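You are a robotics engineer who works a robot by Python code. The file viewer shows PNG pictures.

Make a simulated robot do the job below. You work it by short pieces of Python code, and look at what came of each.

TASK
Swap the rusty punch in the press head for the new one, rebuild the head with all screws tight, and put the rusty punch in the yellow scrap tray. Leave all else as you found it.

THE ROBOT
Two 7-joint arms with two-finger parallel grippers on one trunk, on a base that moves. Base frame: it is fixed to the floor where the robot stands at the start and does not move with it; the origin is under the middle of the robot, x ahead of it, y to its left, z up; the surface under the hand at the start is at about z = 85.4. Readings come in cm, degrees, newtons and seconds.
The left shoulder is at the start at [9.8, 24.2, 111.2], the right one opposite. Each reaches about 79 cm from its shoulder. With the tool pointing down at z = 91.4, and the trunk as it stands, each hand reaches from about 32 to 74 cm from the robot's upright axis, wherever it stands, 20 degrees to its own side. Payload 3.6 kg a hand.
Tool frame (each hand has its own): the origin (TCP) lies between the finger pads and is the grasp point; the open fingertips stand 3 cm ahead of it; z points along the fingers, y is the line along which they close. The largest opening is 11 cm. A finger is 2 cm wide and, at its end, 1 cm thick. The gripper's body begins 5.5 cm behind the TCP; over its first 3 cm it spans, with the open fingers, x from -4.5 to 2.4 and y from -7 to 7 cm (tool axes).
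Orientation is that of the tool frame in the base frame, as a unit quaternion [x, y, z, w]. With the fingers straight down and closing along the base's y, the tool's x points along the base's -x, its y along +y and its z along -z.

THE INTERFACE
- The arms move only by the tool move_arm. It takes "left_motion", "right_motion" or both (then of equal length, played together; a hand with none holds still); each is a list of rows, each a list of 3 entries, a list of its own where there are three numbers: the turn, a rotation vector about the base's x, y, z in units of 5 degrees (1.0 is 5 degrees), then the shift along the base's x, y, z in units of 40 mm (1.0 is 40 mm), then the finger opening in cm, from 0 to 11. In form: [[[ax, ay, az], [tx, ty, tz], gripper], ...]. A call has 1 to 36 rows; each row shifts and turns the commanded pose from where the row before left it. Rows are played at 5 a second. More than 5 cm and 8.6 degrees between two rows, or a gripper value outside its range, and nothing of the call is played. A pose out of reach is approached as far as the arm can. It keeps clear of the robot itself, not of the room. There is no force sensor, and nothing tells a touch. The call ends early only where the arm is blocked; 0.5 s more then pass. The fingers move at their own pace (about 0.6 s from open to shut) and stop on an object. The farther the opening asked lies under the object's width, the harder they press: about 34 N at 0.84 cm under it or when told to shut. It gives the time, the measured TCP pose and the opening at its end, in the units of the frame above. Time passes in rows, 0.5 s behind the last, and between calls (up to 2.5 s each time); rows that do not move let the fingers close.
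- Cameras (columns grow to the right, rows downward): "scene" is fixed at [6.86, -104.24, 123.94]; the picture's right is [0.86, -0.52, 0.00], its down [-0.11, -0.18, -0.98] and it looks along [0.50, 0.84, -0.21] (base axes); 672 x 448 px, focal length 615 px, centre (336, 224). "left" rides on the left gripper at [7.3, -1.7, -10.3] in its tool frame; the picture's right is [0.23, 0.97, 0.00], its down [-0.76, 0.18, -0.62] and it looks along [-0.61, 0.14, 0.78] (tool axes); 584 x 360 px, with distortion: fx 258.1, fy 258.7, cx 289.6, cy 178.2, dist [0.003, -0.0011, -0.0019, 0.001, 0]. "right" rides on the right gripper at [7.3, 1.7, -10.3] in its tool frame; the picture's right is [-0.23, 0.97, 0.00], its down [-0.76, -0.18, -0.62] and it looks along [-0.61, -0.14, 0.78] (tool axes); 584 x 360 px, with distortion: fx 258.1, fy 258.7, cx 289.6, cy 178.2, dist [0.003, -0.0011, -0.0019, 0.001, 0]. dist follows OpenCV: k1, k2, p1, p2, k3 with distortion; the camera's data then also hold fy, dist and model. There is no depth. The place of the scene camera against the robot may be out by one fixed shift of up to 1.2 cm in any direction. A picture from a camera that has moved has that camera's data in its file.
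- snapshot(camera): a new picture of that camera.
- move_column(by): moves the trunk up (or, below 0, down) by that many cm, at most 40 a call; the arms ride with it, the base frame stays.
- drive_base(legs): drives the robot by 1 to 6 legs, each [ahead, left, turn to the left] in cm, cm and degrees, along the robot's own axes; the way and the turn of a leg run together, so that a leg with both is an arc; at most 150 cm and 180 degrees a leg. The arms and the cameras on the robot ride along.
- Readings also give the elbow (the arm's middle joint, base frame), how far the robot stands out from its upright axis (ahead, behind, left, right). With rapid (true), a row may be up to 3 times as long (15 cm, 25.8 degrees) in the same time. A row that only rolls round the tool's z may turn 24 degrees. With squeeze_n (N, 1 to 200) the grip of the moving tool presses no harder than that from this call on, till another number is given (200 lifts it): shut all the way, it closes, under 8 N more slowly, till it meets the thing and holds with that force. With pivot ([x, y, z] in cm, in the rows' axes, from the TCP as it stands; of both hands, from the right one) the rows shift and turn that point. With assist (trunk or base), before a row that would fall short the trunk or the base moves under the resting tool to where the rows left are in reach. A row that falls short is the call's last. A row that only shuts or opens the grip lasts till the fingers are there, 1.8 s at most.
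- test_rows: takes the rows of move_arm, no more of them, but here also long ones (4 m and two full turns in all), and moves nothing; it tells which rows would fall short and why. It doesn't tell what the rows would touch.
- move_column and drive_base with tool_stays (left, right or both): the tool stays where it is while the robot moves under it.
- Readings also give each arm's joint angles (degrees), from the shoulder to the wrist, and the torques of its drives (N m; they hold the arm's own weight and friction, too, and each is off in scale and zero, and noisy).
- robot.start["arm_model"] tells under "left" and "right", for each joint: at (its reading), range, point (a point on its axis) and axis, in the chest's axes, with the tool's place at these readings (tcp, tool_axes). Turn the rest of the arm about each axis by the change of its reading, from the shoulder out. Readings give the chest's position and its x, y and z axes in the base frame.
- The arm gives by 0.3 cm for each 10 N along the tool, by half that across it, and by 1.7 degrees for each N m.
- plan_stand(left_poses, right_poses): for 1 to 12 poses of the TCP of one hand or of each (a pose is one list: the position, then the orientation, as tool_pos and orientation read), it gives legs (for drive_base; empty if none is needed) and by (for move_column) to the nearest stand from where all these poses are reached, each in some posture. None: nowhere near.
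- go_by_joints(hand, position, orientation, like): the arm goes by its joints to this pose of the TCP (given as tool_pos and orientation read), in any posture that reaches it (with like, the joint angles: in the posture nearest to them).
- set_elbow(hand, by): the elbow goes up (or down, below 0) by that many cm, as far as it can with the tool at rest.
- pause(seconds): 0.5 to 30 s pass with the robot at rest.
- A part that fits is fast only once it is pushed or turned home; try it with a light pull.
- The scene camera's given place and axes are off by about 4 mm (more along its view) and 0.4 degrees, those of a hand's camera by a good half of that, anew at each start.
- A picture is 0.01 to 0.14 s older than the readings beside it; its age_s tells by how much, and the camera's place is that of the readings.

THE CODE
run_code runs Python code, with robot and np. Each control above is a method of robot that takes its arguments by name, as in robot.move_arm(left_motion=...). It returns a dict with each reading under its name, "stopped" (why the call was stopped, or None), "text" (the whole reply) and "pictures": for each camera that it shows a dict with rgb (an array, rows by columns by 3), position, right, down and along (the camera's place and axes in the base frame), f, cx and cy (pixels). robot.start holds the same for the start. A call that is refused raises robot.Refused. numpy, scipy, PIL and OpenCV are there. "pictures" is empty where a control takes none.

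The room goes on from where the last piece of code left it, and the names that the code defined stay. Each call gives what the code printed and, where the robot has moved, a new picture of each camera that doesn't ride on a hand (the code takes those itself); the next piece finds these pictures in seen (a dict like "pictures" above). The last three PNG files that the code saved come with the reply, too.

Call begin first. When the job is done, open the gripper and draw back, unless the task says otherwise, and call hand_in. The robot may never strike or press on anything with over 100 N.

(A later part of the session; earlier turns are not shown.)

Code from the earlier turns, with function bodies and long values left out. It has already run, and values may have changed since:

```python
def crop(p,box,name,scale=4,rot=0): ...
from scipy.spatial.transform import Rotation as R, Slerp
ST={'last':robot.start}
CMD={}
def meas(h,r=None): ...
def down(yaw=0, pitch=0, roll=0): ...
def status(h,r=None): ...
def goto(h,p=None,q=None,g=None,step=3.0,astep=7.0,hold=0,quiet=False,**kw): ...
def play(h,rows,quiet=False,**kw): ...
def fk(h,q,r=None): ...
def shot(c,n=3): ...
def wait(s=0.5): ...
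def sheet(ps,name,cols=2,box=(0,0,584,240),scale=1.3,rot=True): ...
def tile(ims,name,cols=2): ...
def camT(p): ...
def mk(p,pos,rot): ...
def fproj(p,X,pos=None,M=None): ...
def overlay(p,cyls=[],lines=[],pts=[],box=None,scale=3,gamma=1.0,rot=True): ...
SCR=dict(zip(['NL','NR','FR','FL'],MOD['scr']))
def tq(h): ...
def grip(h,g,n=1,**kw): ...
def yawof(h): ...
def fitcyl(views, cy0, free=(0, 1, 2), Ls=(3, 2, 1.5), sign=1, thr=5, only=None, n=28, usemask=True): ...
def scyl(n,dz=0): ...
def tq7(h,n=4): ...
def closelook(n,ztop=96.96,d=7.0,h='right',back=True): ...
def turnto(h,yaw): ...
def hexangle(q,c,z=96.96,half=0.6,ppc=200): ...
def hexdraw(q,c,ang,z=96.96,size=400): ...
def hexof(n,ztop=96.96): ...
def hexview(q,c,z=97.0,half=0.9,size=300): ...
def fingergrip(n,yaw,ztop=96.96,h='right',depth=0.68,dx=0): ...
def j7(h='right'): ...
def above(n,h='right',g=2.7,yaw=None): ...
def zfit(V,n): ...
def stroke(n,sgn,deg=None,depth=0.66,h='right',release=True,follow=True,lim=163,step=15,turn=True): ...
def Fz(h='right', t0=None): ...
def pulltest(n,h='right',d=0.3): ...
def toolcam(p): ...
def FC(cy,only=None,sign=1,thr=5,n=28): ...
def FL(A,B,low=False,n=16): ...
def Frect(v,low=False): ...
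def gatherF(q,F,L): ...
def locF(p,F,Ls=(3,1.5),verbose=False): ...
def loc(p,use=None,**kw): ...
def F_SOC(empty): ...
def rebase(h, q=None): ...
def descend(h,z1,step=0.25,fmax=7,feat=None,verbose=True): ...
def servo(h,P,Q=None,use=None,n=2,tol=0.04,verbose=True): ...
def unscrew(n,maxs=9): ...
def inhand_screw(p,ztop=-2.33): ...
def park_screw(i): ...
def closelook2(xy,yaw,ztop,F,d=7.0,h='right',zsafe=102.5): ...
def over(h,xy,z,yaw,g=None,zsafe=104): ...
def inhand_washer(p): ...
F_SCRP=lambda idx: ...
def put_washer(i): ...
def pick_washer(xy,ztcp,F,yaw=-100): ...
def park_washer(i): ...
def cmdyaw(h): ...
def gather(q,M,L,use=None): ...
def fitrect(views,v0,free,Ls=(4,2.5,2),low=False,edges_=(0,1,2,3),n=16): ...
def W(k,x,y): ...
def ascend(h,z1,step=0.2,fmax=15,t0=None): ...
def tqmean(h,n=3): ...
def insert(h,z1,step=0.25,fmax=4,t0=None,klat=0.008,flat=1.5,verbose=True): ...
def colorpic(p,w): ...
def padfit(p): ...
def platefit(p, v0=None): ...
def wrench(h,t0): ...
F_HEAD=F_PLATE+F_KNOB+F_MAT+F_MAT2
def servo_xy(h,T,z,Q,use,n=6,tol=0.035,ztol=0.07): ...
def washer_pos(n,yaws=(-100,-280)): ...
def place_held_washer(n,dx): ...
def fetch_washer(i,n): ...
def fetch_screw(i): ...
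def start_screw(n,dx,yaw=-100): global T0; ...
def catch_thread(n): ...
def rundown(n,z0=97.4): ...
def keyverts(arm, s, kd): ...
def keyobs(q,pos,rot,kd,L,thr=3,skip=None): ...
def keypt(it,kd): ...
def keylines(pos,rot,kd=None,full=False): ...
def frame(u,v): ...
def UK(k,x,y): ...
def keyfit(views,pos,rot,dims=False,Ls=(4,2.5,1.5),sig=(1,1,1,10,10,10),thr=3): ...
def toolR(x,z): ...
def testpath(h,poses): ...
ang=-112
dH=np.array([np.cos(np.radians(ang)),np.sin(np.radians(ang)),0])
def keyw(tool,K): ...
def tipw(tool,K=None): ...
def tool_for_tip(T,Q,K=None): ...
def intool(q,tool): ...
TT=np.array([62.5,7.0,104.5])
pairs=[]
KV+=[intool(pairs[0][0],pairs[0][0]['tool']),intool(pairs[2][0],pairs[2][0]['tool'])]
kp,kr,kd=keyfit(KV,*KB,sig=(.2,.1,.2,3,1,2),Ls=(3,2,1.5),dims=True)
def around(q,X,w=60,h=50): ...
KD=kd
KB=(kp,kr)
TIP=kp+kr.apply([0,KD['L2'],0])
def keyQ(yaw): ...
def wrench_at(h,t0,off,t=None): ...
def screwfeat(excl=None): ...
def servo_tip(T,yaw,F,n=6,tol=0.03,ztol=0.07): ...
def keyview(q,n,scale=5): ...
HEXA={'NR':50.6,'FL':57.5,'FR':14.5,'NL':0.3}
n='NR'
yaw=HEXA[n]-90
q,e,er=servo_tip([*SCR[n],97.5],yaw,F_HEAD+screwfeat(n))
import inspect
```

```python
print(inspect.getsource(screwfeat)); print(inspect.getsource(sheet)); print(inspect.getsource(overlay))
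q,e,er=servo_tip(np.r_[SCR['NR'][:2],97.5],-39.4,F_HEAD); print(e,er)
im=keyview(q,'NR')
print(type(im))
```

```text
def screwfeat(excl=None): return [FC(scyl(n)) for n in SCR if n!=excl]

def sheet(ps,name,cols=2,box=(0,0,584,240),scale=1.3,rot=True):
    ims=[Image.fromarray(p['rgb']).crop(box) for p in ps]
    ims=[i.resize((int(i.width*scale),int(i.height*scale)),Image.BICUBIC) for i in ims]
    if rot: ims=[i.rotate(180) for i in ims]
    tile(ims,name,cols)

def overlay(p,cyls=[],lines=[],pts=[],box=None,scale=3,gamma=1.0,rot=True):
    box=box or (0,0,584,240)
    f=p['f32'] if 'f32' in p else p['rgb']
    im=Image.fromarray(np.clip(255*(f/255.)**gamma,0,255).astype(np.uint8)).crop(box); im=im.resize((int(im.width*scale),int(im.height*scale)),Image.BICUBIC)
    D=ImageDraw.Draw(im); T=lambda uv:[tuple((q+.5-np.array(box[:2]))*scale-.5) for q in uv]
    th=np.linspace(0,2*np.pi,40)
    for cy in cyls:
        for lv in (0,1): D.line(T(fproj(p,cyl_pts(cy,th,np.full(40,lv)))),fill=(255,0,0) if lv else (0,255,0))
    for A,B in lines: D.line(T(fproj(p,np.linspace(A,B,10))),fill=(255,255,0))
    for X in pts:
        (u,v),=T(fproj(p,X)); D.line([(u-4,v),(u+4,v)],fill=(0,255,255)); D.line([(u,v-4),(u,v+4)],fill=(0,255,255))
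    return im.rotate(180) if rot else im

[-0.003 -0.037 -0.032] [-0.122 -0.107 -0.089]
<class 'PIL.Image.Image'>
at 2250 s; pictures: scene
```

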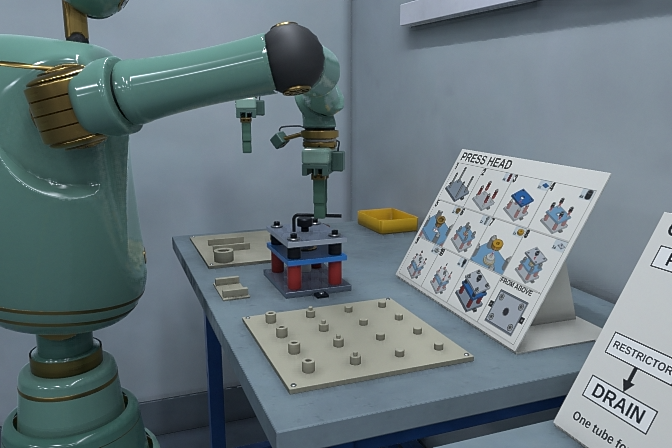

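```python
def keydown(n,z1,step=0.08,fmax=2.5,t0=None,verbose=True,lat=True):
    # lower the key tip (estimated by the commanded pose) to z1
    t0=tqmean('right') if t0 is None else t0
    l=np.zeros(2)
    while True:
        z=tipw((CMD['right'][0],CMD['right'][1]))[2]
        if z<=z1+1e-3: return True,t0
        d=min(step,z-z1); play('right',[[[0,0,0],[l[0]/4,l[1]/4,-d/4],0]],quiet=True); W=wrench_at('right',t0,TIP)
        if verbose: print('  z %.2f'%(z-d),'meas tip',tipw(meas('right')).round(2),W.round(2))
        l=np.clip(W[:2]*0.008,-.03,.03) if (lat and np.linalg.norm(W[:2])>1.5) else np.zeros(2)
        if W[2]>fmax:
            wait(); W2=wrench_at('right',t0,TIP)
            if W2[2]>fmax*0.7: print('  contact',W2.round(2)); return False,t0
print(tipw((CMD['right'][0],CMD['right'][1])), tipw(q['tool']))
ims=[keyview(q,'NR')]
play('right',[[[0,0,0],[0,0,-0.3/4],0]],quiet=True); wait()
q,e,er=servo_tip(np.r_[SCR['NR'][:2],97.2],-39.4,F_HEAD); print(e,er); ims.append(keyview(q,'NR'))
ok,T0=keydown('NR',96.55)
q=loc(shot('right',2),F_HEAD); print(tipw(q['tool'])); ims.append(keyview(q,'NR'))
tile(ims,'a.png',3)
```

```text
[59.142 -2.337 97.468] [59.142 -2.337 97.468]
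[-0.027  0.025 -0.011] [-0.157 -0.109 -0.114]
  z 97.11 meas tip [59.22 -2.33 97.21] [ 0.56  0.37  0.61 -0.12  0.15  0.02]
  z 97.03 meas tip [59.19 -2.26 97.21] [ 0.15 -0.81  0.64  0.16  0.07 -0.01]
  z 96.95 meas tip [59.24 -2.13 97.01] [ 0.01 -0.94  0.75  0.2   0.02 -0.03]
  z 96.87 meas tip [59.24 -2.13 97.01] [-1.13 -0.62  1.63  0.13 -0.19 -0.03]
  z 96.79 meas tip [59.13 -2.27 96.84] [-1.19 -0.75  1.32  0.2   0.09 -0.03]
  z 96.71 meas tip [59.13 -2.27 96.84] [-1.51  0.18  1.14  0.07 -0.2  -0.04]
  z 96.63 meas tip [59.12 -2.28 96.8 ] [-0.25  1.6   1.19  0.02  0.13  0.02]
  z 96.55 meas tip [59.19 -2.3  96.71] [-1.74  0.69  0.39  0.08 -0.19 -0.07]
[59.092 -2.308 96.586]
at 2256 s; pictures: scene, a.png
```

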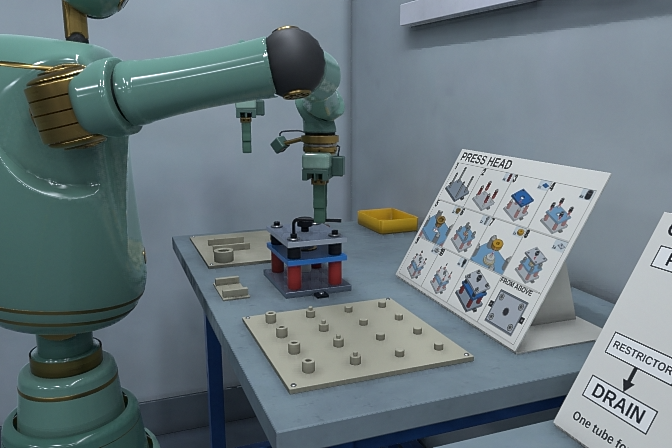

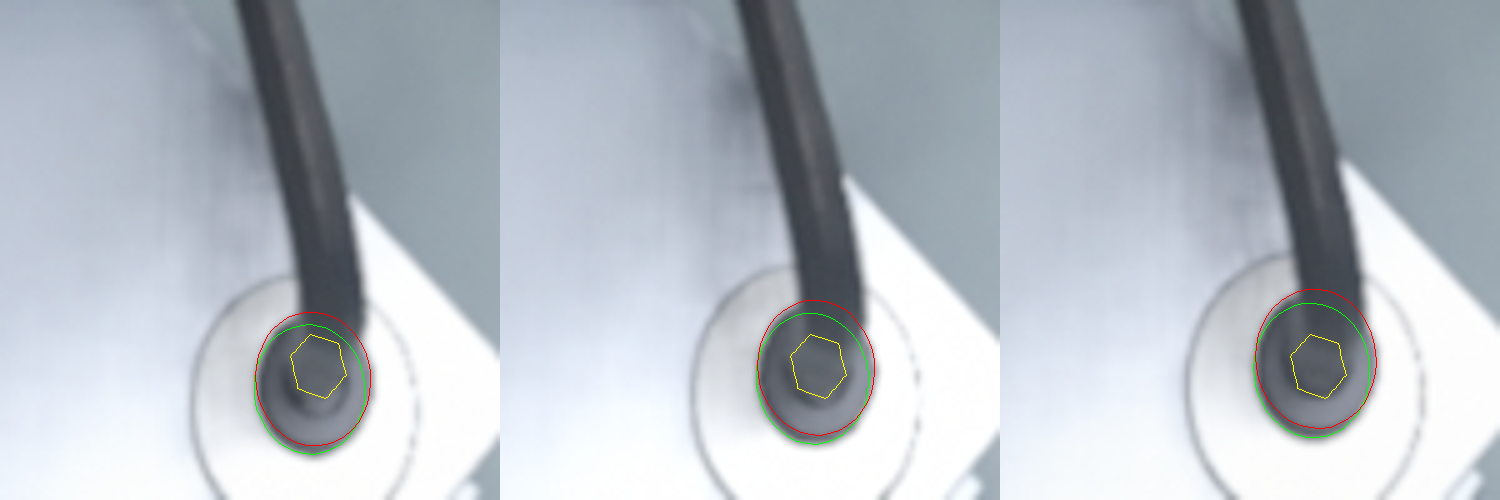

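```python
def keyyaw(Q=None):
    Q=Q or CMD['right'][1]; v=(Q*KB[1]).apply([1,0,0]); return np.degrees(np.arctan2(v[1],v[0]))
def keyturn(deg,lat=np.zeros(2),dz=0):
    P,Q,_=CMD['right']; T=tipw((P,Q)); dr=R.from_rotvec([0,0,deg],degrees=True); P2=T+dr.apply(P-T)+np.r_[lat,dz]
    play('right',[[[0,0,deg/5],list((P2-P)/4),0]],quiet=True)
def tighten(n,t0,maxdeg=30,step=3,Mmax=0.8):
    tot=0; log=[]
    while tot<maxdeg:
        keyturn(-step); tot+=step; W=wrench_at('right',t0,TIP)
        print('  %5.1f cmd %.1f meas %.1f'%(tot,keyyaw(),keyyaw(meas('right')[1])),W.round(2),'j7t %.2f'%tq('right')[6],'w',ST['last']['right_width'])
        if W[5]>Mmax or np.linalg.norm(W[:2])>15: break
    return tot
print(keyyaw())
tighten('NR',T0,maxdeg=12)
q=loc(shot('right',2),F_HEAD); print(tipw(q['tool']),keyyaw(q['tool'][1])); ims.append(keyview(q,'NR'))
tile(ims[-2:],'a.png',2)
```

```text
-39.514416316441775
    3.0 cmd -42.5 meas -42.2 [-2.04  0.15 -1.34  0.14 -0.2  -0.06] j7t 0.17 w 0.46
    6.0 cmd -45.5 meas -45.0 [ 0.47  1.95 -1.35  0.01  0.12  0.23] j7t 0.32 w 0.46
    9.0 cmd -48.5 meas -47.9 [-1.29  1.97 -1.21 -0.18  0.1   0.29] j7t 0.44 w 0.46
   12.0 cmd -51.5 meas -51.0 [-0.21  2.88 -1.55 -0.01  0.05  0.27] j7t 0.35 w 0.46
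[59.16  -2.237 96.602] -50.952034568907614
at 2258 s; pictures: scene, a.png
```

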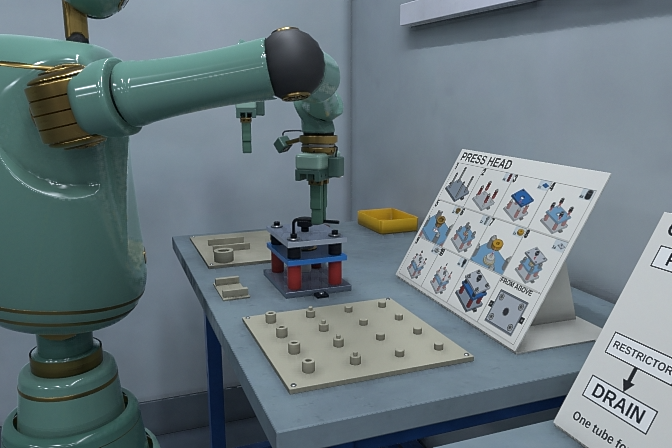

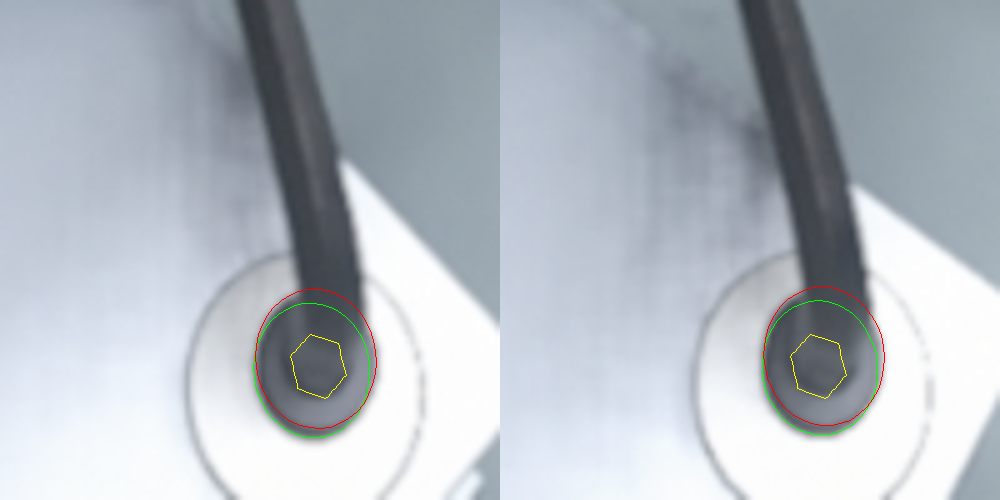

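```python
tighten('NR',T0,maxdeg=30)
q=loc(shot('right',2),F_HEAD); print(tipw(q['tool']),keyyaw(q['tool'][1])); ims.append(keyview(q,'NR'))
tile(ims[-2:],'a.png',2)
```

```text
3.0 cmd -54.5 meas -54.1 [-1.06  1.69 -1.17 -0.12  0.08  0.32] j7t 0.48 w 0.46
    6.0 cmd -57.5 meas -57.1 [-1.02  0.52 -0.64  0.11 -0.17  0.18] j7t 0.38 w 0.46
    9.0 cmd -60.5 meas -59.9 [ 1.7   1.41 -1.37  0.03  0.36  0.32] j7t 0.39 w 0.46
   12.0 cmd -63.5 meas -62.9 [ 1.06  3.94 -1.32 -0.13 -0.07  0.26] j7t 0.28 w 0.46
   15.0 cmd -66.5 meas -66.0 [ 2.55  2.46  0.96  0.03 -0.1   0.25] j7t 0.25 w 0.46
   18.0 cmd -69.5 meas -69.2 [ 1.69  0.86  1.54  0.16 -0.1   0.25] j7t 0.32 w 0.46
   21.0 cmd -72.5 meas -72.0 [ 1.69  1.11  1.31  0.04 -0.09  0.26] j7t 0.33 w 0.46
   24.0 cmd -75.5 meas -75.1 [2.78 0.02 2.26 0.15 0.2  0.34] j7t 0.38 w 0.46
   27.0 cmd -78.5 meas -77.8 [ 3.62 -0.37  1.92  0.32  0.24  0.36] j7t 0.36 w 0.46
   30.0 cmd -81.5 meas -81.3 [ 2.95  2.41  1.95 -0.03  0.1   0.38] j7t 0.38 w 0.46
[59.167 -2.283 96.624] -81.12512508321616
at 2264 s; pictures: scene, a.png
```

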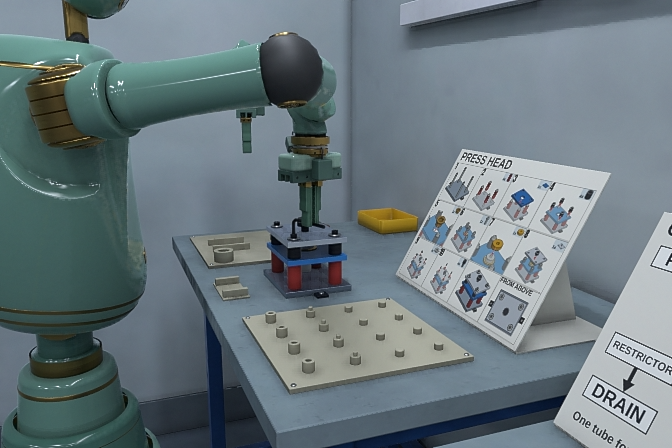

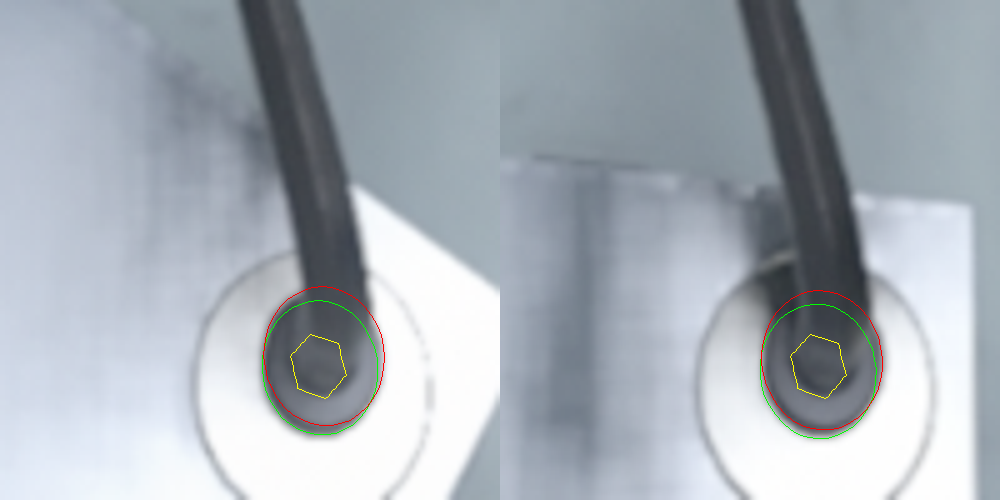

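```python
tighten('NR',T0,maxdeg=48,step=4)
q=loc(shot('right',2),F_HEAD); print(tipw(q['tool']),keyyaw(q['tool'][1]),j7('right')); ims.append(keyview(q,'NR'))
tile(ims[-2:],'a.png',2)
```

```text
4.0 cmd -85.5 meas -84.9 [ 2.1   0.99  2.21  0.17 -0.1   0.3 ] j7t 0.36 w 0.46
    8.0 cmd -89.5 meas -89.0 [ 3.21  1.4  -0.05  0.24  0.02  0.32] j7t 0.33 w 0.46
   12.0 cmd -93.5 meas -93.1 [ 1.28 -0.39  0.35  0.18 -0.04  0.31] j7t 0.42 w 0.46
   16.0 cmd -97.5 meas -96.8 [ 1.14 -2.82  3.36  0.22  0.02  0.43] j7t 0.53 w 0.46
   20.0 cmd -101.5 meas -100.7 [ 3.74 -1.01  3.19  0.03  0.38  0.49] j7t 0.46 w 0.49
   24.0 cmd -105.5 meas -104.6 [ 2.34 -1.04  2.87  0.1   0.03  0.4 ] j7t 0.44 w 0.49
   28.0 cmd -109.5 meas -108.7 [ 3.95 -1.86  3.86 -0.09  0.46  0.59] j7t 0.54 w 0.49
   32.0 cmd -113.5 meas -112.2 [ 9.12 -4.15  4.52 -0.04  0.55  1.23] j7t 0.89 w 0.59
[59.483 -2.385 96.652] -112.10653793148023 -32.1
at 2268 s; pictures: scene, a.png
```

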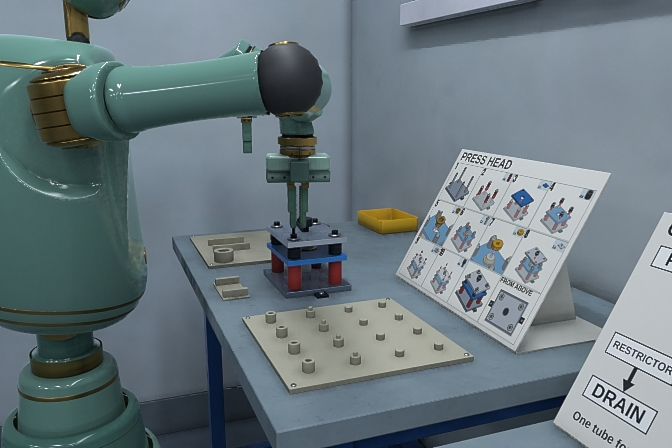

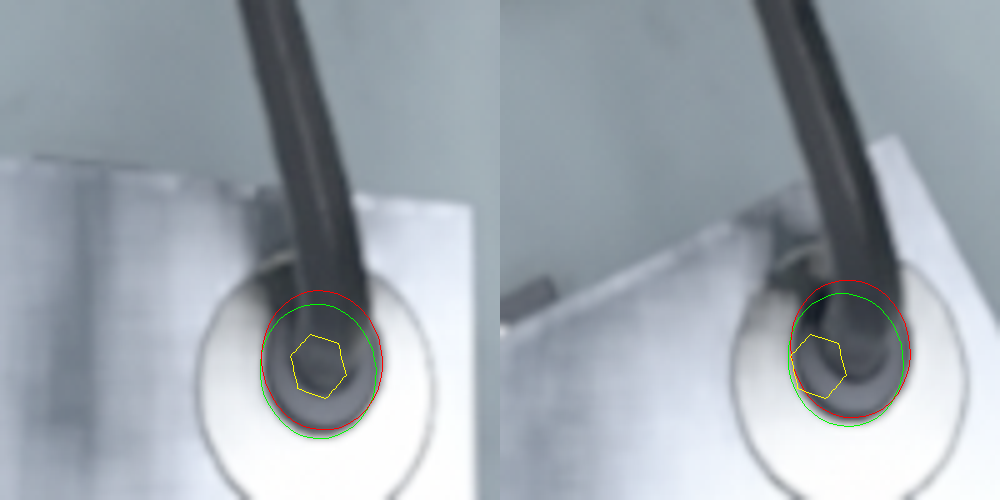

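```python
for i in range(3):
    keyturn(2); W=wrench_at('right',T0,TIP); print('cmd %.1f meas %.1f'%(keyyaw(),keyyaw(meas('right')[1])),W.round(2),ST['last']['right_width'])
    if W[5]<0.15: break
q=loc(shot('right',2),F_HEAD); print(tipw(q['tool']),keyyaw(q['tool'][1]),j7('right')); ims.append(keyview(q,'NR'))
tile(ims[-2:],'a.png',2)
```

```text
cmd -111.5 meas -110.7 [ 6.61 -4.37  3.99  0.21  0.23  0.96] 0.56
cmd -109.5 meas -109.0 [ 3.01 -3.98  3.85  0.2   0.18  0.55] 0.5
cmd -107.5 meas -107.1 [-0.46 -1.29  3.42  0.01  0.2   0.07] 0.48
[59.134 -2.293 96.629] -107.13277454046255 -38.4
at 2270 s; pictures: scene, a.png
```

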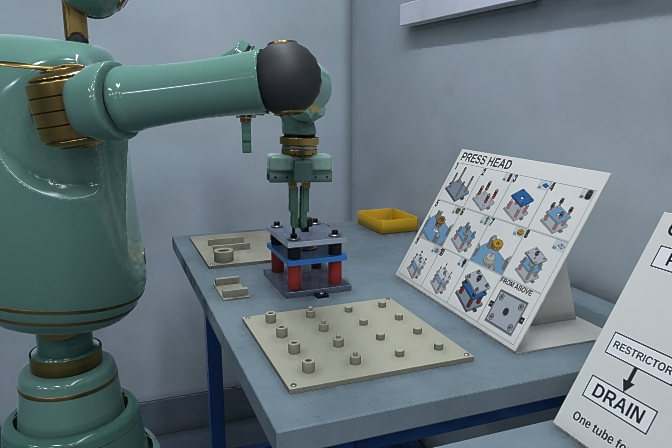

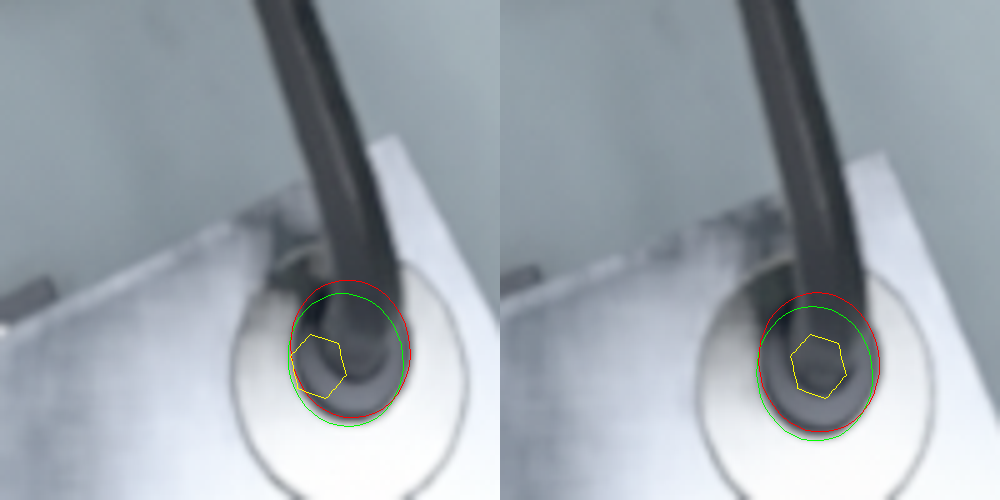

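```python
def keyup(t0,z1=97.6):
    while True:
        z=tipw((CMD['right'][0],CMD['right'][1]))[2]
        if z>=z1-1e-3: break
        d=min(0.2,z1-z); play('right',[[[0,0,0],[0,0,d/4],0]],quiet=True); W=wrench_at('right',t0,TIP); print('  z %.2f'%(z+d),W.round(2),ST['last']['right_width'])
        if W[2]<-8: print('stuck'); return False
    return True
rebase('right',q)
keyup(T0)
q=loc(shot('right',3),F_HEAD); print(tipw(q['tool']),keyyaw(q['tool'][1]),j7('right')); ims.append(keyview(q,'NR'))
tile([ims[0],ims[-1]],'a.png',2)
```

```text
z 96.83 [-0.34  0.11 -1.41  0.25  0.15  0.07] 0.48
  z 97.03 [ 0.81  2.7  -6.54  0.3   0.2   0.07] 0.48
  z 97.23 [  1.28   5.76 -10.9    0.23   0.32   0.14] 0.48
stuck
[59.163 -2.242 96.732] -106.84747465512903 -38.7
at 2271 s; pictures: scene, a.png
```

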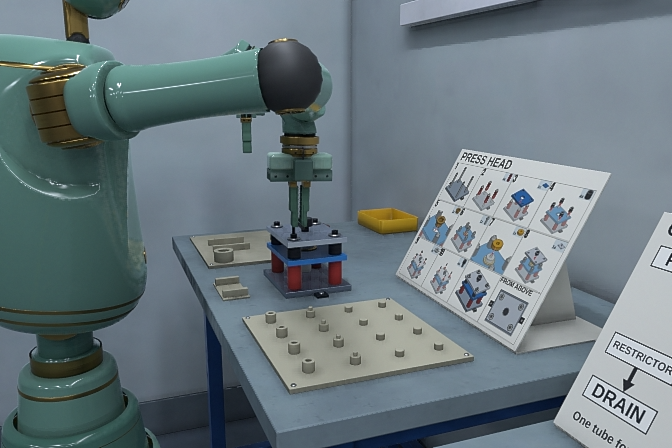

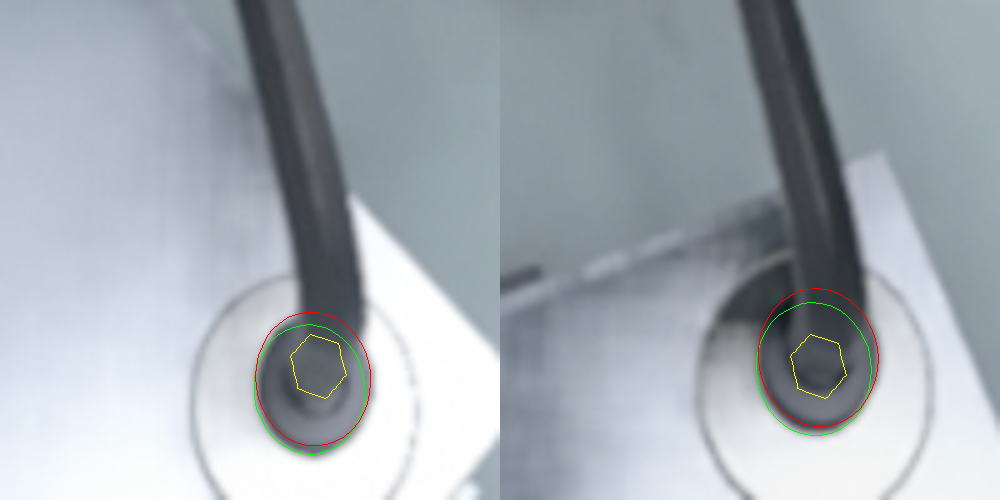

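```python
def kstat(t0):
    W=wrench_at('right',t0,TIP); print('  cmd z %.2f yaw %.1f | meas'%(tipw((CMD['right'][0],CMD['right'][1]))[2],keyyaw()),tipw(meas('right')).round(2),'%.1f'%keyyaw(meas('right')[1]),W.round(2),ST['last']['right_width']); return W
keyturn(0,dz=-0.3); kstat(T0)
keyturn(1.0); kstat(T0)
keyturn(1.0); kstat(T0)
wait(); kstat(T0)
q=loc(shot('right',3),F_HEAD); print(tipw(q['tool']),keyyaw(q['tool'][1]),j7('right')); ims.append(keyview(q,'NR'))
tile([ims[0],ims[-1]],'a.png',2)
```

```text
cmd z 96.93 yaw -107.1 | meas [59.23 -2.24 96.76] -106.9 [ 1.32  2.88 -3.44  0.01  0.27  0.22] 0.48
  cmd z 96.93 yaw -106.1 | meas [59.21 -2.23 96.77] -106.2 [ 0.19  2.58 -2.44  0.31  0.22  0.04] 0.48
  cmd z 96.93 yaw -105.1 | meas [59.23 -2.11 96.81] -105.4 [-0.92  2.33 -1.64  0.32  0.04 -0.  ] 0.48
  cmd z 96.93 yaw -105.1 | meas [59.21 -2.09 96.82] -105.2 [-0.54  2.81 -0.95  0.15  0.24  0.04] 0.48
[59.171 -2.228 96.871] -105.22837137531704 -40.8
at 2273 s; pictures: scene, a.png
```

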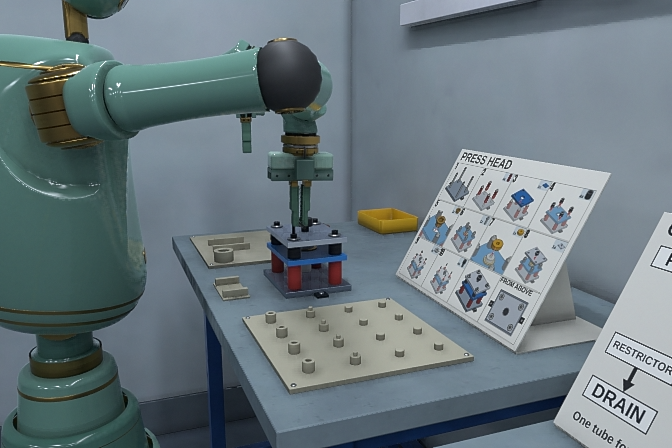

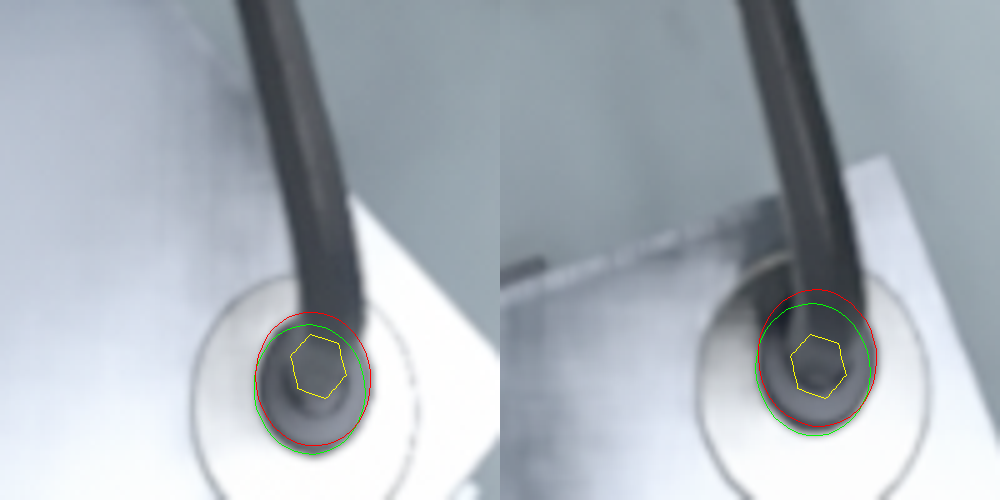

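```python
for i in range(7):
    keyturn(0.3 if i<2 else 0,dz=0.12); W=kstat(T0)
    if W[2]<-6: break
q=loc(shot('right',3),F_HEAD); print(tipw(q['tool']),keyyaw(q['tool'][1]),j7('right')); ims.append(keyview(q,'NR'))
tile([ims[0],ims[-1]],'a.png',2)
```

```text
cmd z 97.05 yaw -104.8 | meas [59.21 -2.19 97.04] -105.0 [-0.09  2.81 -0.89  0.21  0.45  0.12] 0.48
  cmd z 97.17 yaw -104.5 | meas [59.16 -2.17 97.03] -105.0 [ 0.28  2.1  -1.52  0.22  0.08  0.01] 0.48
  cmd z 97.29 yaw -104.5 | meas [59.3  -2.33 97.23] -105.1 [ 1.77 -0.57  0.86  0.02  0.35  0.05] 0.48
  cmd z 97.41 yaw -104.5 | meas [59.21 -2.08 97.49] -105.0 [ 1.05 -2.01  1.69  0.34  0.33  0.11] 0.48
  cmd z 97.53 yaw -104.5 | meas [59.26 -2.09 97.53] -105.1 [ 0.24 -1.61  1.25  0.27  0.04 -0.  ] 0.48
  cmd z 97.65 yaw -104.5 | meas [59.25 -2.26 97.61] -105.0 [-0.16 -1.78  2.32  0.25  0.01  0.03] 0.48
  cmd z 97.77 yaw -104.5 | meas [59.26 -2.3  97.85] -105.0 [ 0.83 -0.77  1.28  0.12  0.16  0.01] 0.48
[59.243 -2.286 97.761] -104.99633790073096 -41.6
at 2276 s; pictures: scene, a.png
```

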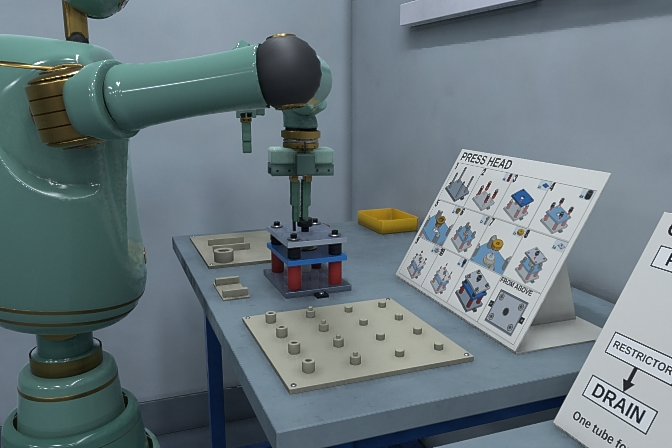

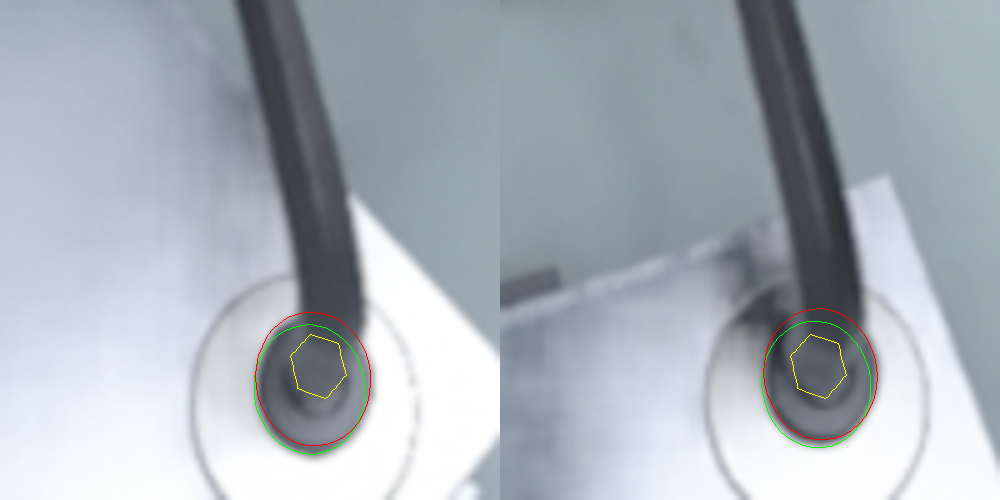

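```python
def keyover(n,yaw,zs=101.0,z=97.6):
    P,Q,_=CMD['right']; T=tipw((P,Q))
    goto('right',P+[0,0,zs-T[2]],quiet=True)
    Qn=keyQ(yaw); Pn=tool_for_tip(np.r_[SCR[n][:2],zs],Qn)
    cur=keyyaw(); ref=-145-ST['last']['right_joint angles'][6]; cur+=360*np.round((ref-cur)/360)
    d=yaw-cur; k=max(int(np.ceil(abs(d)/8)),int(np.ceil(np.linalg.norm(Pn-CMD['right'][0])/2.0)),1)
    dp=(Pn-CMD['right'][0])/k
    play('right',[[[0,0,d/k/5],list(dp/4),0]]*k,quiet=True)
    goto('right',Pn,Qn,quiet=True); wait()
    q,e,er=servo_tip(np.r_[SCR[n][:2],zs],yaw,F_HEAD,n=1)
    goto('right',tool_for_tip(np.r_[SCR[n][:2],z+0.3],Qn)+(CMD['right'][0]-tool_for_tip(tipw(q['tool']),q['tool'][1]))*0,Qn,step=1.5,quiet=True); wait()
    return servo_tip(np.r_[SCR[n][:2],z],yaw,F_HEAD)
rebase('right',q)
q,e,er=keyover('FL',-212.5); print(e,er,j7('right')); status('right')
s=shot('scene',4); kp,kr=keyw(q['tool'],KB)
uv=fproj(s,kp)[0]; b=(int(uv[0]-40),int(uv[1]-30),int(uv[0]+40),int(uv[1]+30))
tile([keyview(q,'FL'),overlay(s,[],keylines(kp,kr),box=b,scale=8,rot=False),overlay(s,box=b,scale=8,rot=False)],'a.png',3)
```

```text
[ 0.021  0.029 -0.006] [ 0.154  0.44  -0.04 ] 65.7
right t=2284.6 pos [ 65.23  10.84 103.26] err [ 0.072  0.043 -0.119] rerr [-0.008 -0.003  0.063] w 0.48 stopped None
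at 2285 s; pictures: scene, a.png
```

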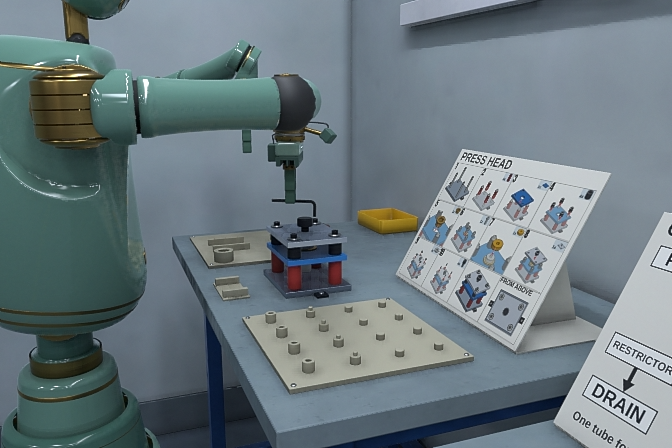

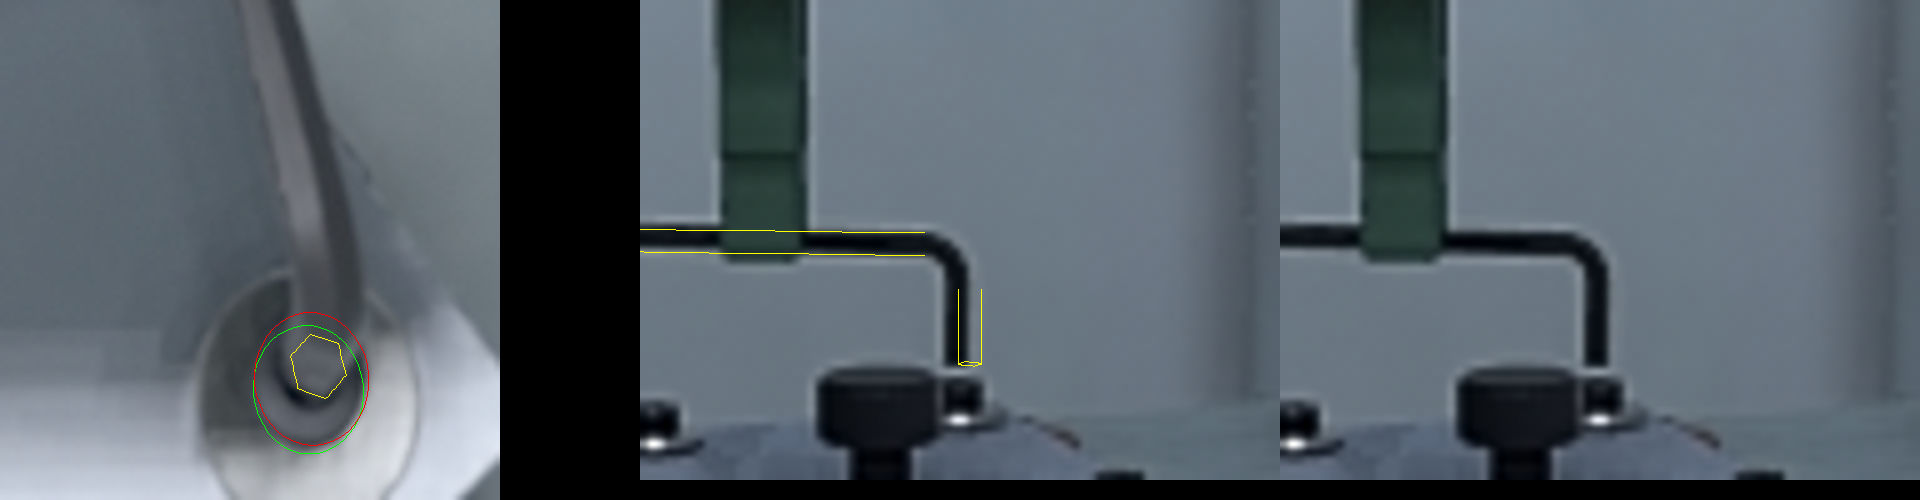

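```python
def tighten(n,t0,maxdeg=30,step=3,Mmax=0.85):
    tot=0; l=np.zeros(2); st=step
    while tot<maxdeg:
        keyturn(-st); tot+=st; W=wrench_at('right',t0,TIP); w=ST['last']['right_width']
        print('  %5.1f cmd %.1f meas %.1f'%(tot,keyyaw(),keyyaw(meas('right')[1])),W.round(2),'j7t %.2f'%tq('right')[6],'w',w)
        st=step if W[5]<0.5 else 1.5
        if W[5]>Mmax or np.linalg.norm(W[:2])>15 or w>0.57: return True
    return False
def keyin(n,yaw):
    global q
    ims=[keyview(q,n)]
    play('right',[[[0,0,0],[0,0,-0.38/4],0]],quiet=True); wait()
    q,e,er=servo_tip(np.r_[SCR[n][:2],97.2],yaw,F_HEAD); print(e,er); ims.append(keyview(q,n))
    ok,t0=keydown(n,96.56)
    q=loc(shot('right',2),F_HEAD); print(ok,tipw(q['tool'])); ims.append(keyview(q,n))
    return ok,t0,ims
ok,T0,ims=keyin('FL',-212.5)
tile(ims,'a.png',3)
```

```text
[ 0.019 -0.01   0.029] [-0.117  0.03  -0.041]
  z 97.15 meas tip [69.74  8.17 97.14] [-0.36 -0.88  0.69  0.16 -0.    0.07]
  z 97.07 meas tip [69.52  8.13 97.06] [ 0.72  0.39  0.95 -0.09  0.16  0.01]
  z 96.99 meas tip [69.53  8.1  97.03] [1.91 0.25 3.22 0.01 0.18 0.03]
  z 96.91 meas tip [69.54  8.   96.99] [ 2.51  0.38  0.23 -0.04  0.01 -0.04]
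  z 96.83 meas tip [69.52  7.98 96.93] [ 1.4  -1.17  0.72  0.13 -0.01  0.05]
  z 96.75 meas tip [69.53  8.06 96.8 ] [ 0.47 -2.38  1.38  0.16 -0.04  0.1 ]
  z 96.67 meas tip [69.56  8.05 96.79] [ 0.23  0.49  0.   -0.1  -0.09 -0.  ]
  z 96.59 meas tip [69.56  8.04 96.6 ] [ 2.23  0.6   2.17 -0.    0.22  0.01]
  z 96.56 meas tip [69.55  8.05 96.59] [-0.1  -0.1   1.88  0.15 -0.1   0.01]
True [69.545  8.032 96.719]
at 2292 s; pictures: scene, a.png
```

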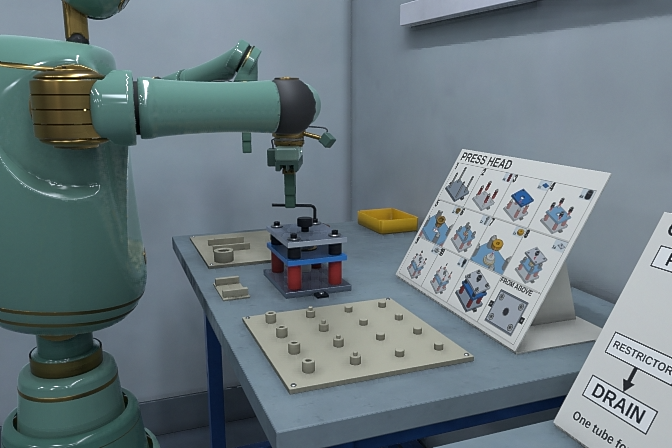

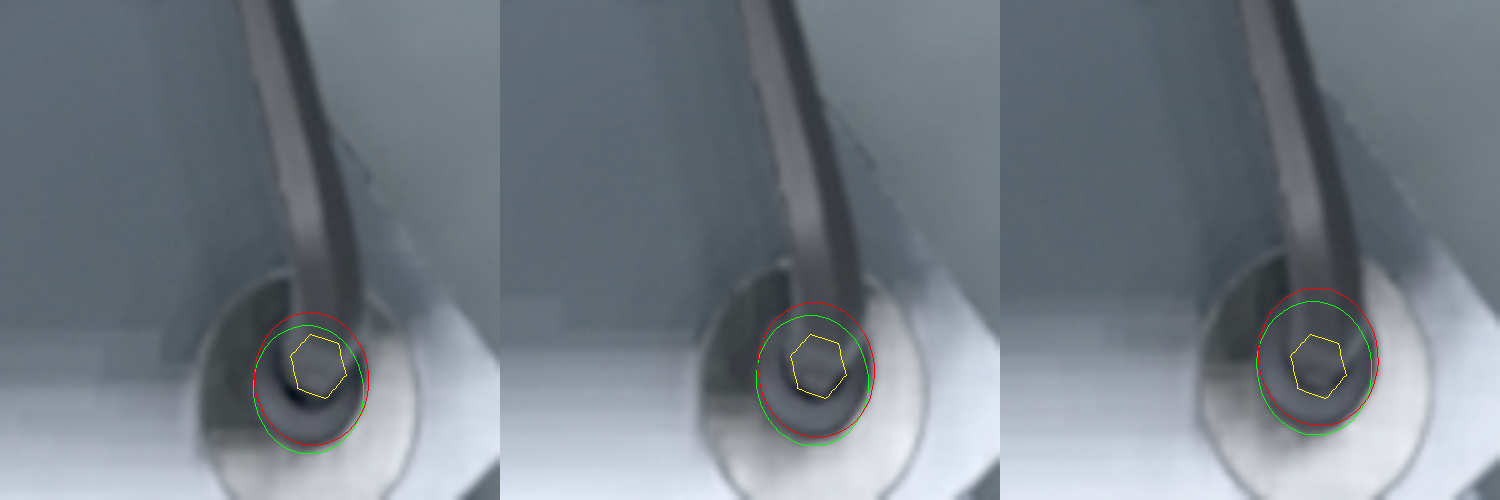

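```python
ok,_=keydown('FL',96.42,t0=T0,fmax=3.5)
q=loc(shot('right',2),F_HEAD); print(ok,tipw(q['tool']))
r_=tighten('FL',T0,maxdeg=15)
q=loc(shot('right',2),F_HEAD); print(r_,tipw(q['tool']),j7('right')); ims.append(keyview(q,'FL')); tile(ims[-2:],'a.png',2)
```

```text
z 96.48 meas tip [69.56  8.03 96.59] [-1.66 -0.63  4.87  0.23 -0.03  0.1 ]
  contact [-1.13 -0.11  3.53  0.08 -0.04  0.02]
False [69.541  8.031 96.703]
    3.0 cmd 144.5 meas 144.6 [-0.97 -0.    3.16  0.17 -0.2   0.01] j7t 0.15 w 0.48
    6.0 cmd 141.5 meas 141.9 [-1.08  0.14  5.83  0.2   0.12  0.07] j7t 0.21 w 0.48
    9.0 cmd 138.5 meas 139.3 [-0.75 -0.56  3.11 -0.19 -0.02  0.18] j7t 0.31 w 0.48
   12.0 cmd 135.5 meas 136.1 [-0.46 -0.46  1.68 -0.17 -0.07  0.23] j7t 0.37 w 0.48
   15.0 cmd 132.5 meas 133.4 [ 0.2  -0.52  3.06  0.03  0.3   0.26] j7t 0.42 w 0.48
False [69.483  8.015 96.671] 79.1
at 2296 s; pictures: scene, a.png
```

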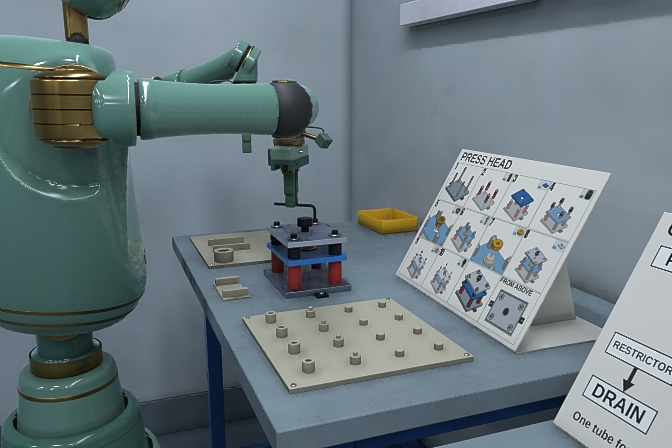

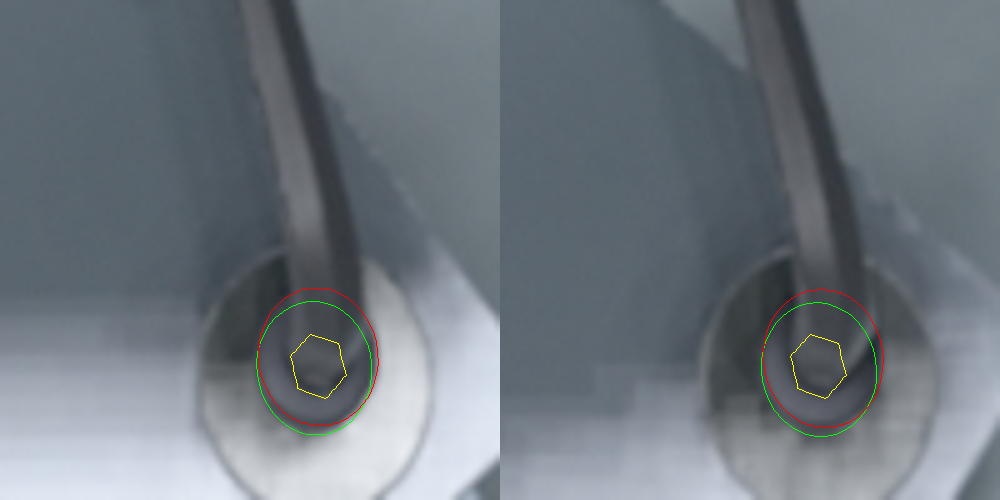

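```python
r_=tighten('FL',T0,maxdeg=75)
q=loc(shot('right',2),F_HEAD); print(r_,tipw(q['tool']),j7('right')); ims.append(keyview(q,'FL')); tile(ims[-2:],'a.png',2)
```

```text
3.0 cmd 129.5 meas 130.0 [-0.94 -0.79  4.05  0.03  0.19  0.25] j7t 0.36 w 0.48
    6.0 cmd 126.5 meas 127.2 [-0.46 -1.71  3.76  0.15 -0.03  0.25] j7t 0.35 w 0.48
    9.0 cmd 123.5 meas 123.8 [-1.06 -0.91  4.2  -0.   -0.04  0.31] j7t 0.41 w 0.48
   12.0 cmd 120.5 meas 121.2 [-1.53 -1.9   4.31  0.41  0.19  0.3 ] j7t 0.35 w 0.48
   15.0 cmd 117.5 meas 117.9 [-1.53 -3.07  4.1   0.41  0.01  0.35] j7t 0.37 w 0.48
   18.0 cmd 114.5 meas 115.0 [-1.64 -1.02  2.11  0.12  0.16  0.27] j7t 0.34 w 0.48
   21.0 cmd 111.5 meas 112.0 [-1.33 -1.58  2.06  0.06  0.38  0.26] j7t 0.34 w 0.48
   24.0 cmd 108.5 meas 109.0 [-1.54 -1.59  3.81  0.35  0.16  0.31] j7t 0.38 w 0.48
   27.0 cmd 105.5 meas 105.9 [-1.48 -1.56  4.22  0.42  0.19  0.3 ] j7t 0.37 w 0.48
   30.0 cmd 102.5 meas 103.2 [-3.4  -1.82  2.03  0.33  0.15  0.29] j7t 0.27 w 0.48
   33.0 cmd 99.5 meas 100.1 [-2.25 -1.75  1.58  0.42  0.18  0.32] j7t 0.35 w 0.48
   36.0 cmd 96.5 meas 97.1 [-3.61 -0.41  1.72  0.21  0.09  0.35] j7t 0.33 w 0.48
   39.0 cmd 93.5 meas 94.0 [-1.9   0.96  3.15  0.27  0.46  0.29] j7t 0.37 w 0.48
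   42.0 cmd 90.5 meas 91.4 [-5.11 -0.27  3.75  0.35  0.12  0.47] j7t 0.37 w 0.48
   45.0 cmd 87.5 meas 88.9 [-8.18 -1.36  3.59  0.28  0.33  1.09] j7t 0.85 w 0.55
True [69.243  8.079 96.554] 113.3
at 2304 s; pictures: scene, a.png
```

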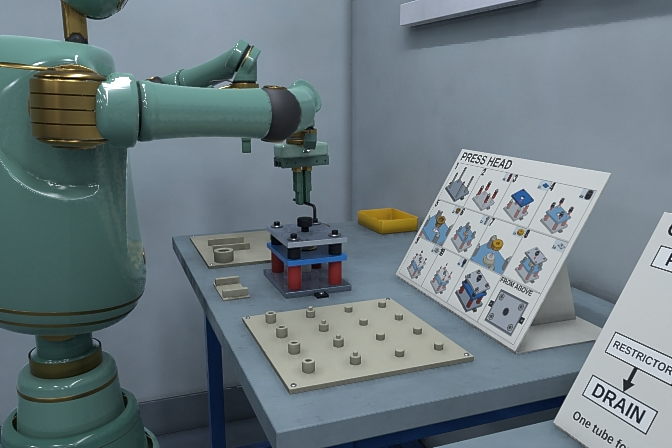

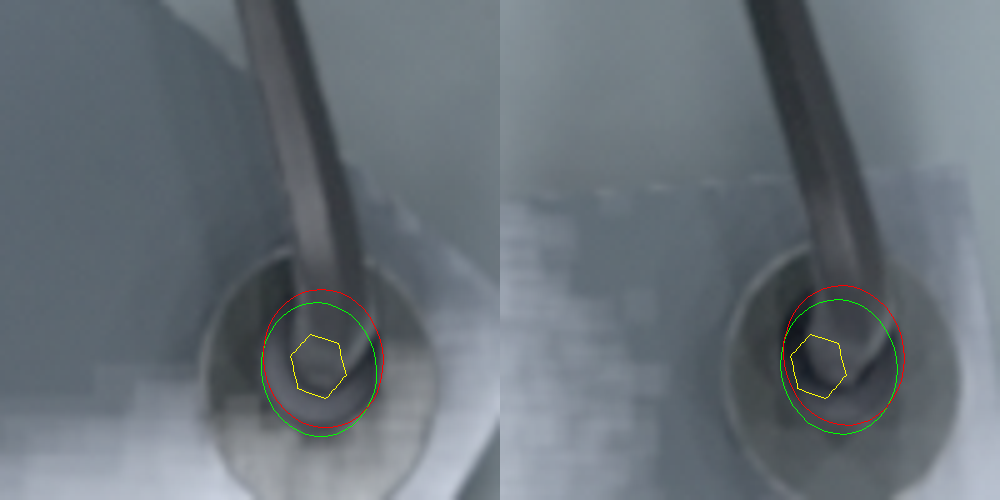

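```python
def keyout(n,t0):
    global q
    for i in range(5):
        keyturn(2); W=kstat(t0)
        if W[5]<0.2: break
    keyturn(1.8); kstat(t0)
    q=loc(shot('right',2),F_HEAD); print(tipw(q['tool']))
    for i in range(9):
        keyturn(0,dz=0.14); W=kstat(t0)
        if W[2]<-5: print('binding'); return False
    q=loc(shot('right',3),F_HEAD); print(tipw(q['tool']),keyyaw(q['tool'][1])); rebase('right',q)
    return True
print(keyout('FL',T0)); ims.append(keyview(q,'FL')); tile([ims[0],ims[-1]],'a.png',2)
```

```text
cmd z 96.48 yaw 89.5 | meas [69.33  8.02 96.6 ] 90.5 [-4.5  -0.88  3.48  0.43  0.16  0.62] 0.49
  cmd z 96.48 yaw 91.5 | meas [69.42  8.02 96.61] 91.6 [-0.99  0.61  3.44  0.32  0.5   0.22] 0.47
  cmd z 96.48 yaw 93.5 | meas [69.43  7.97 96.56] 93.6 [-0.91  1.62  4.34 -0.04  0.07 -0.05] 0.47
  cmd z 96.48 yaw 95.3 | meas [69.51  8.07 96.67] 95.3 [ 0.39  0.78  3.58  0.33  0.13 -0.08] 0.47
[69.549  8.078 96.525]
  cmd z 96.62 yaw 95.3 | meas [69.53  8.09 96.67] 95.2 [-0.09 -0.88 -0.3   0.3   0.14 -0.07] 0.47
  cmd z 96.76 yaw 95.3 | meas [69.58  8.12 96.69] 95.2 [-0.37 -1.24 -1.11  0.46  0.14 -0.08] 0.47
  cmd z 96.90 yaw 95.3 | meas [69.52  7.99 96.83] 95.3 [-0.06  0.62  0.05  0.12  0.1  -0.08] 0.47
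  cmd z 97.04 yaw 95.3 | meas [69.65  8.23 97.  ] 95.3 [ 1.29 -0.88 -0.1   0.23  0.29 -0.09] 0.47
  cmd z 97.18 yaw 95.3 | meas [69.45  8.08 97.2 ] 95.2 [ 0.69 -0.94  0.13  0.33  0.11 -0.05] 0.47
  cmd z 97.32 yaw 95.3 | meas [69.57  8.13 97.35] 95.2 [ 0.68 -0.81  0.13  0.31  0.2  -0.02] 0.47
  cmd z 97.46 yaw 95.3 | meas [69.62  8.07 97.6 ] 95.3 [ 0.72 -0.07  0.03  0.16  0.09 -0.07] 0.47
  cmd z 97.60 yaw 95.3 | meas [69.5   7.95 97.57] 95.3 [ 0.54 -0.56 -0.02  0.25  0.03 -0.05] 0.47
  cmd z 97.74 yaw 95.3 | meas [69.53  8.11 97.68] 95.3 [ 1.52 -0.52 -0.45  0.33  0.36 -0.04] 0.47
[69.533  8.08  97.599] 95.25310456675173
True
at 2311 s; pictures: scene, a.png
```

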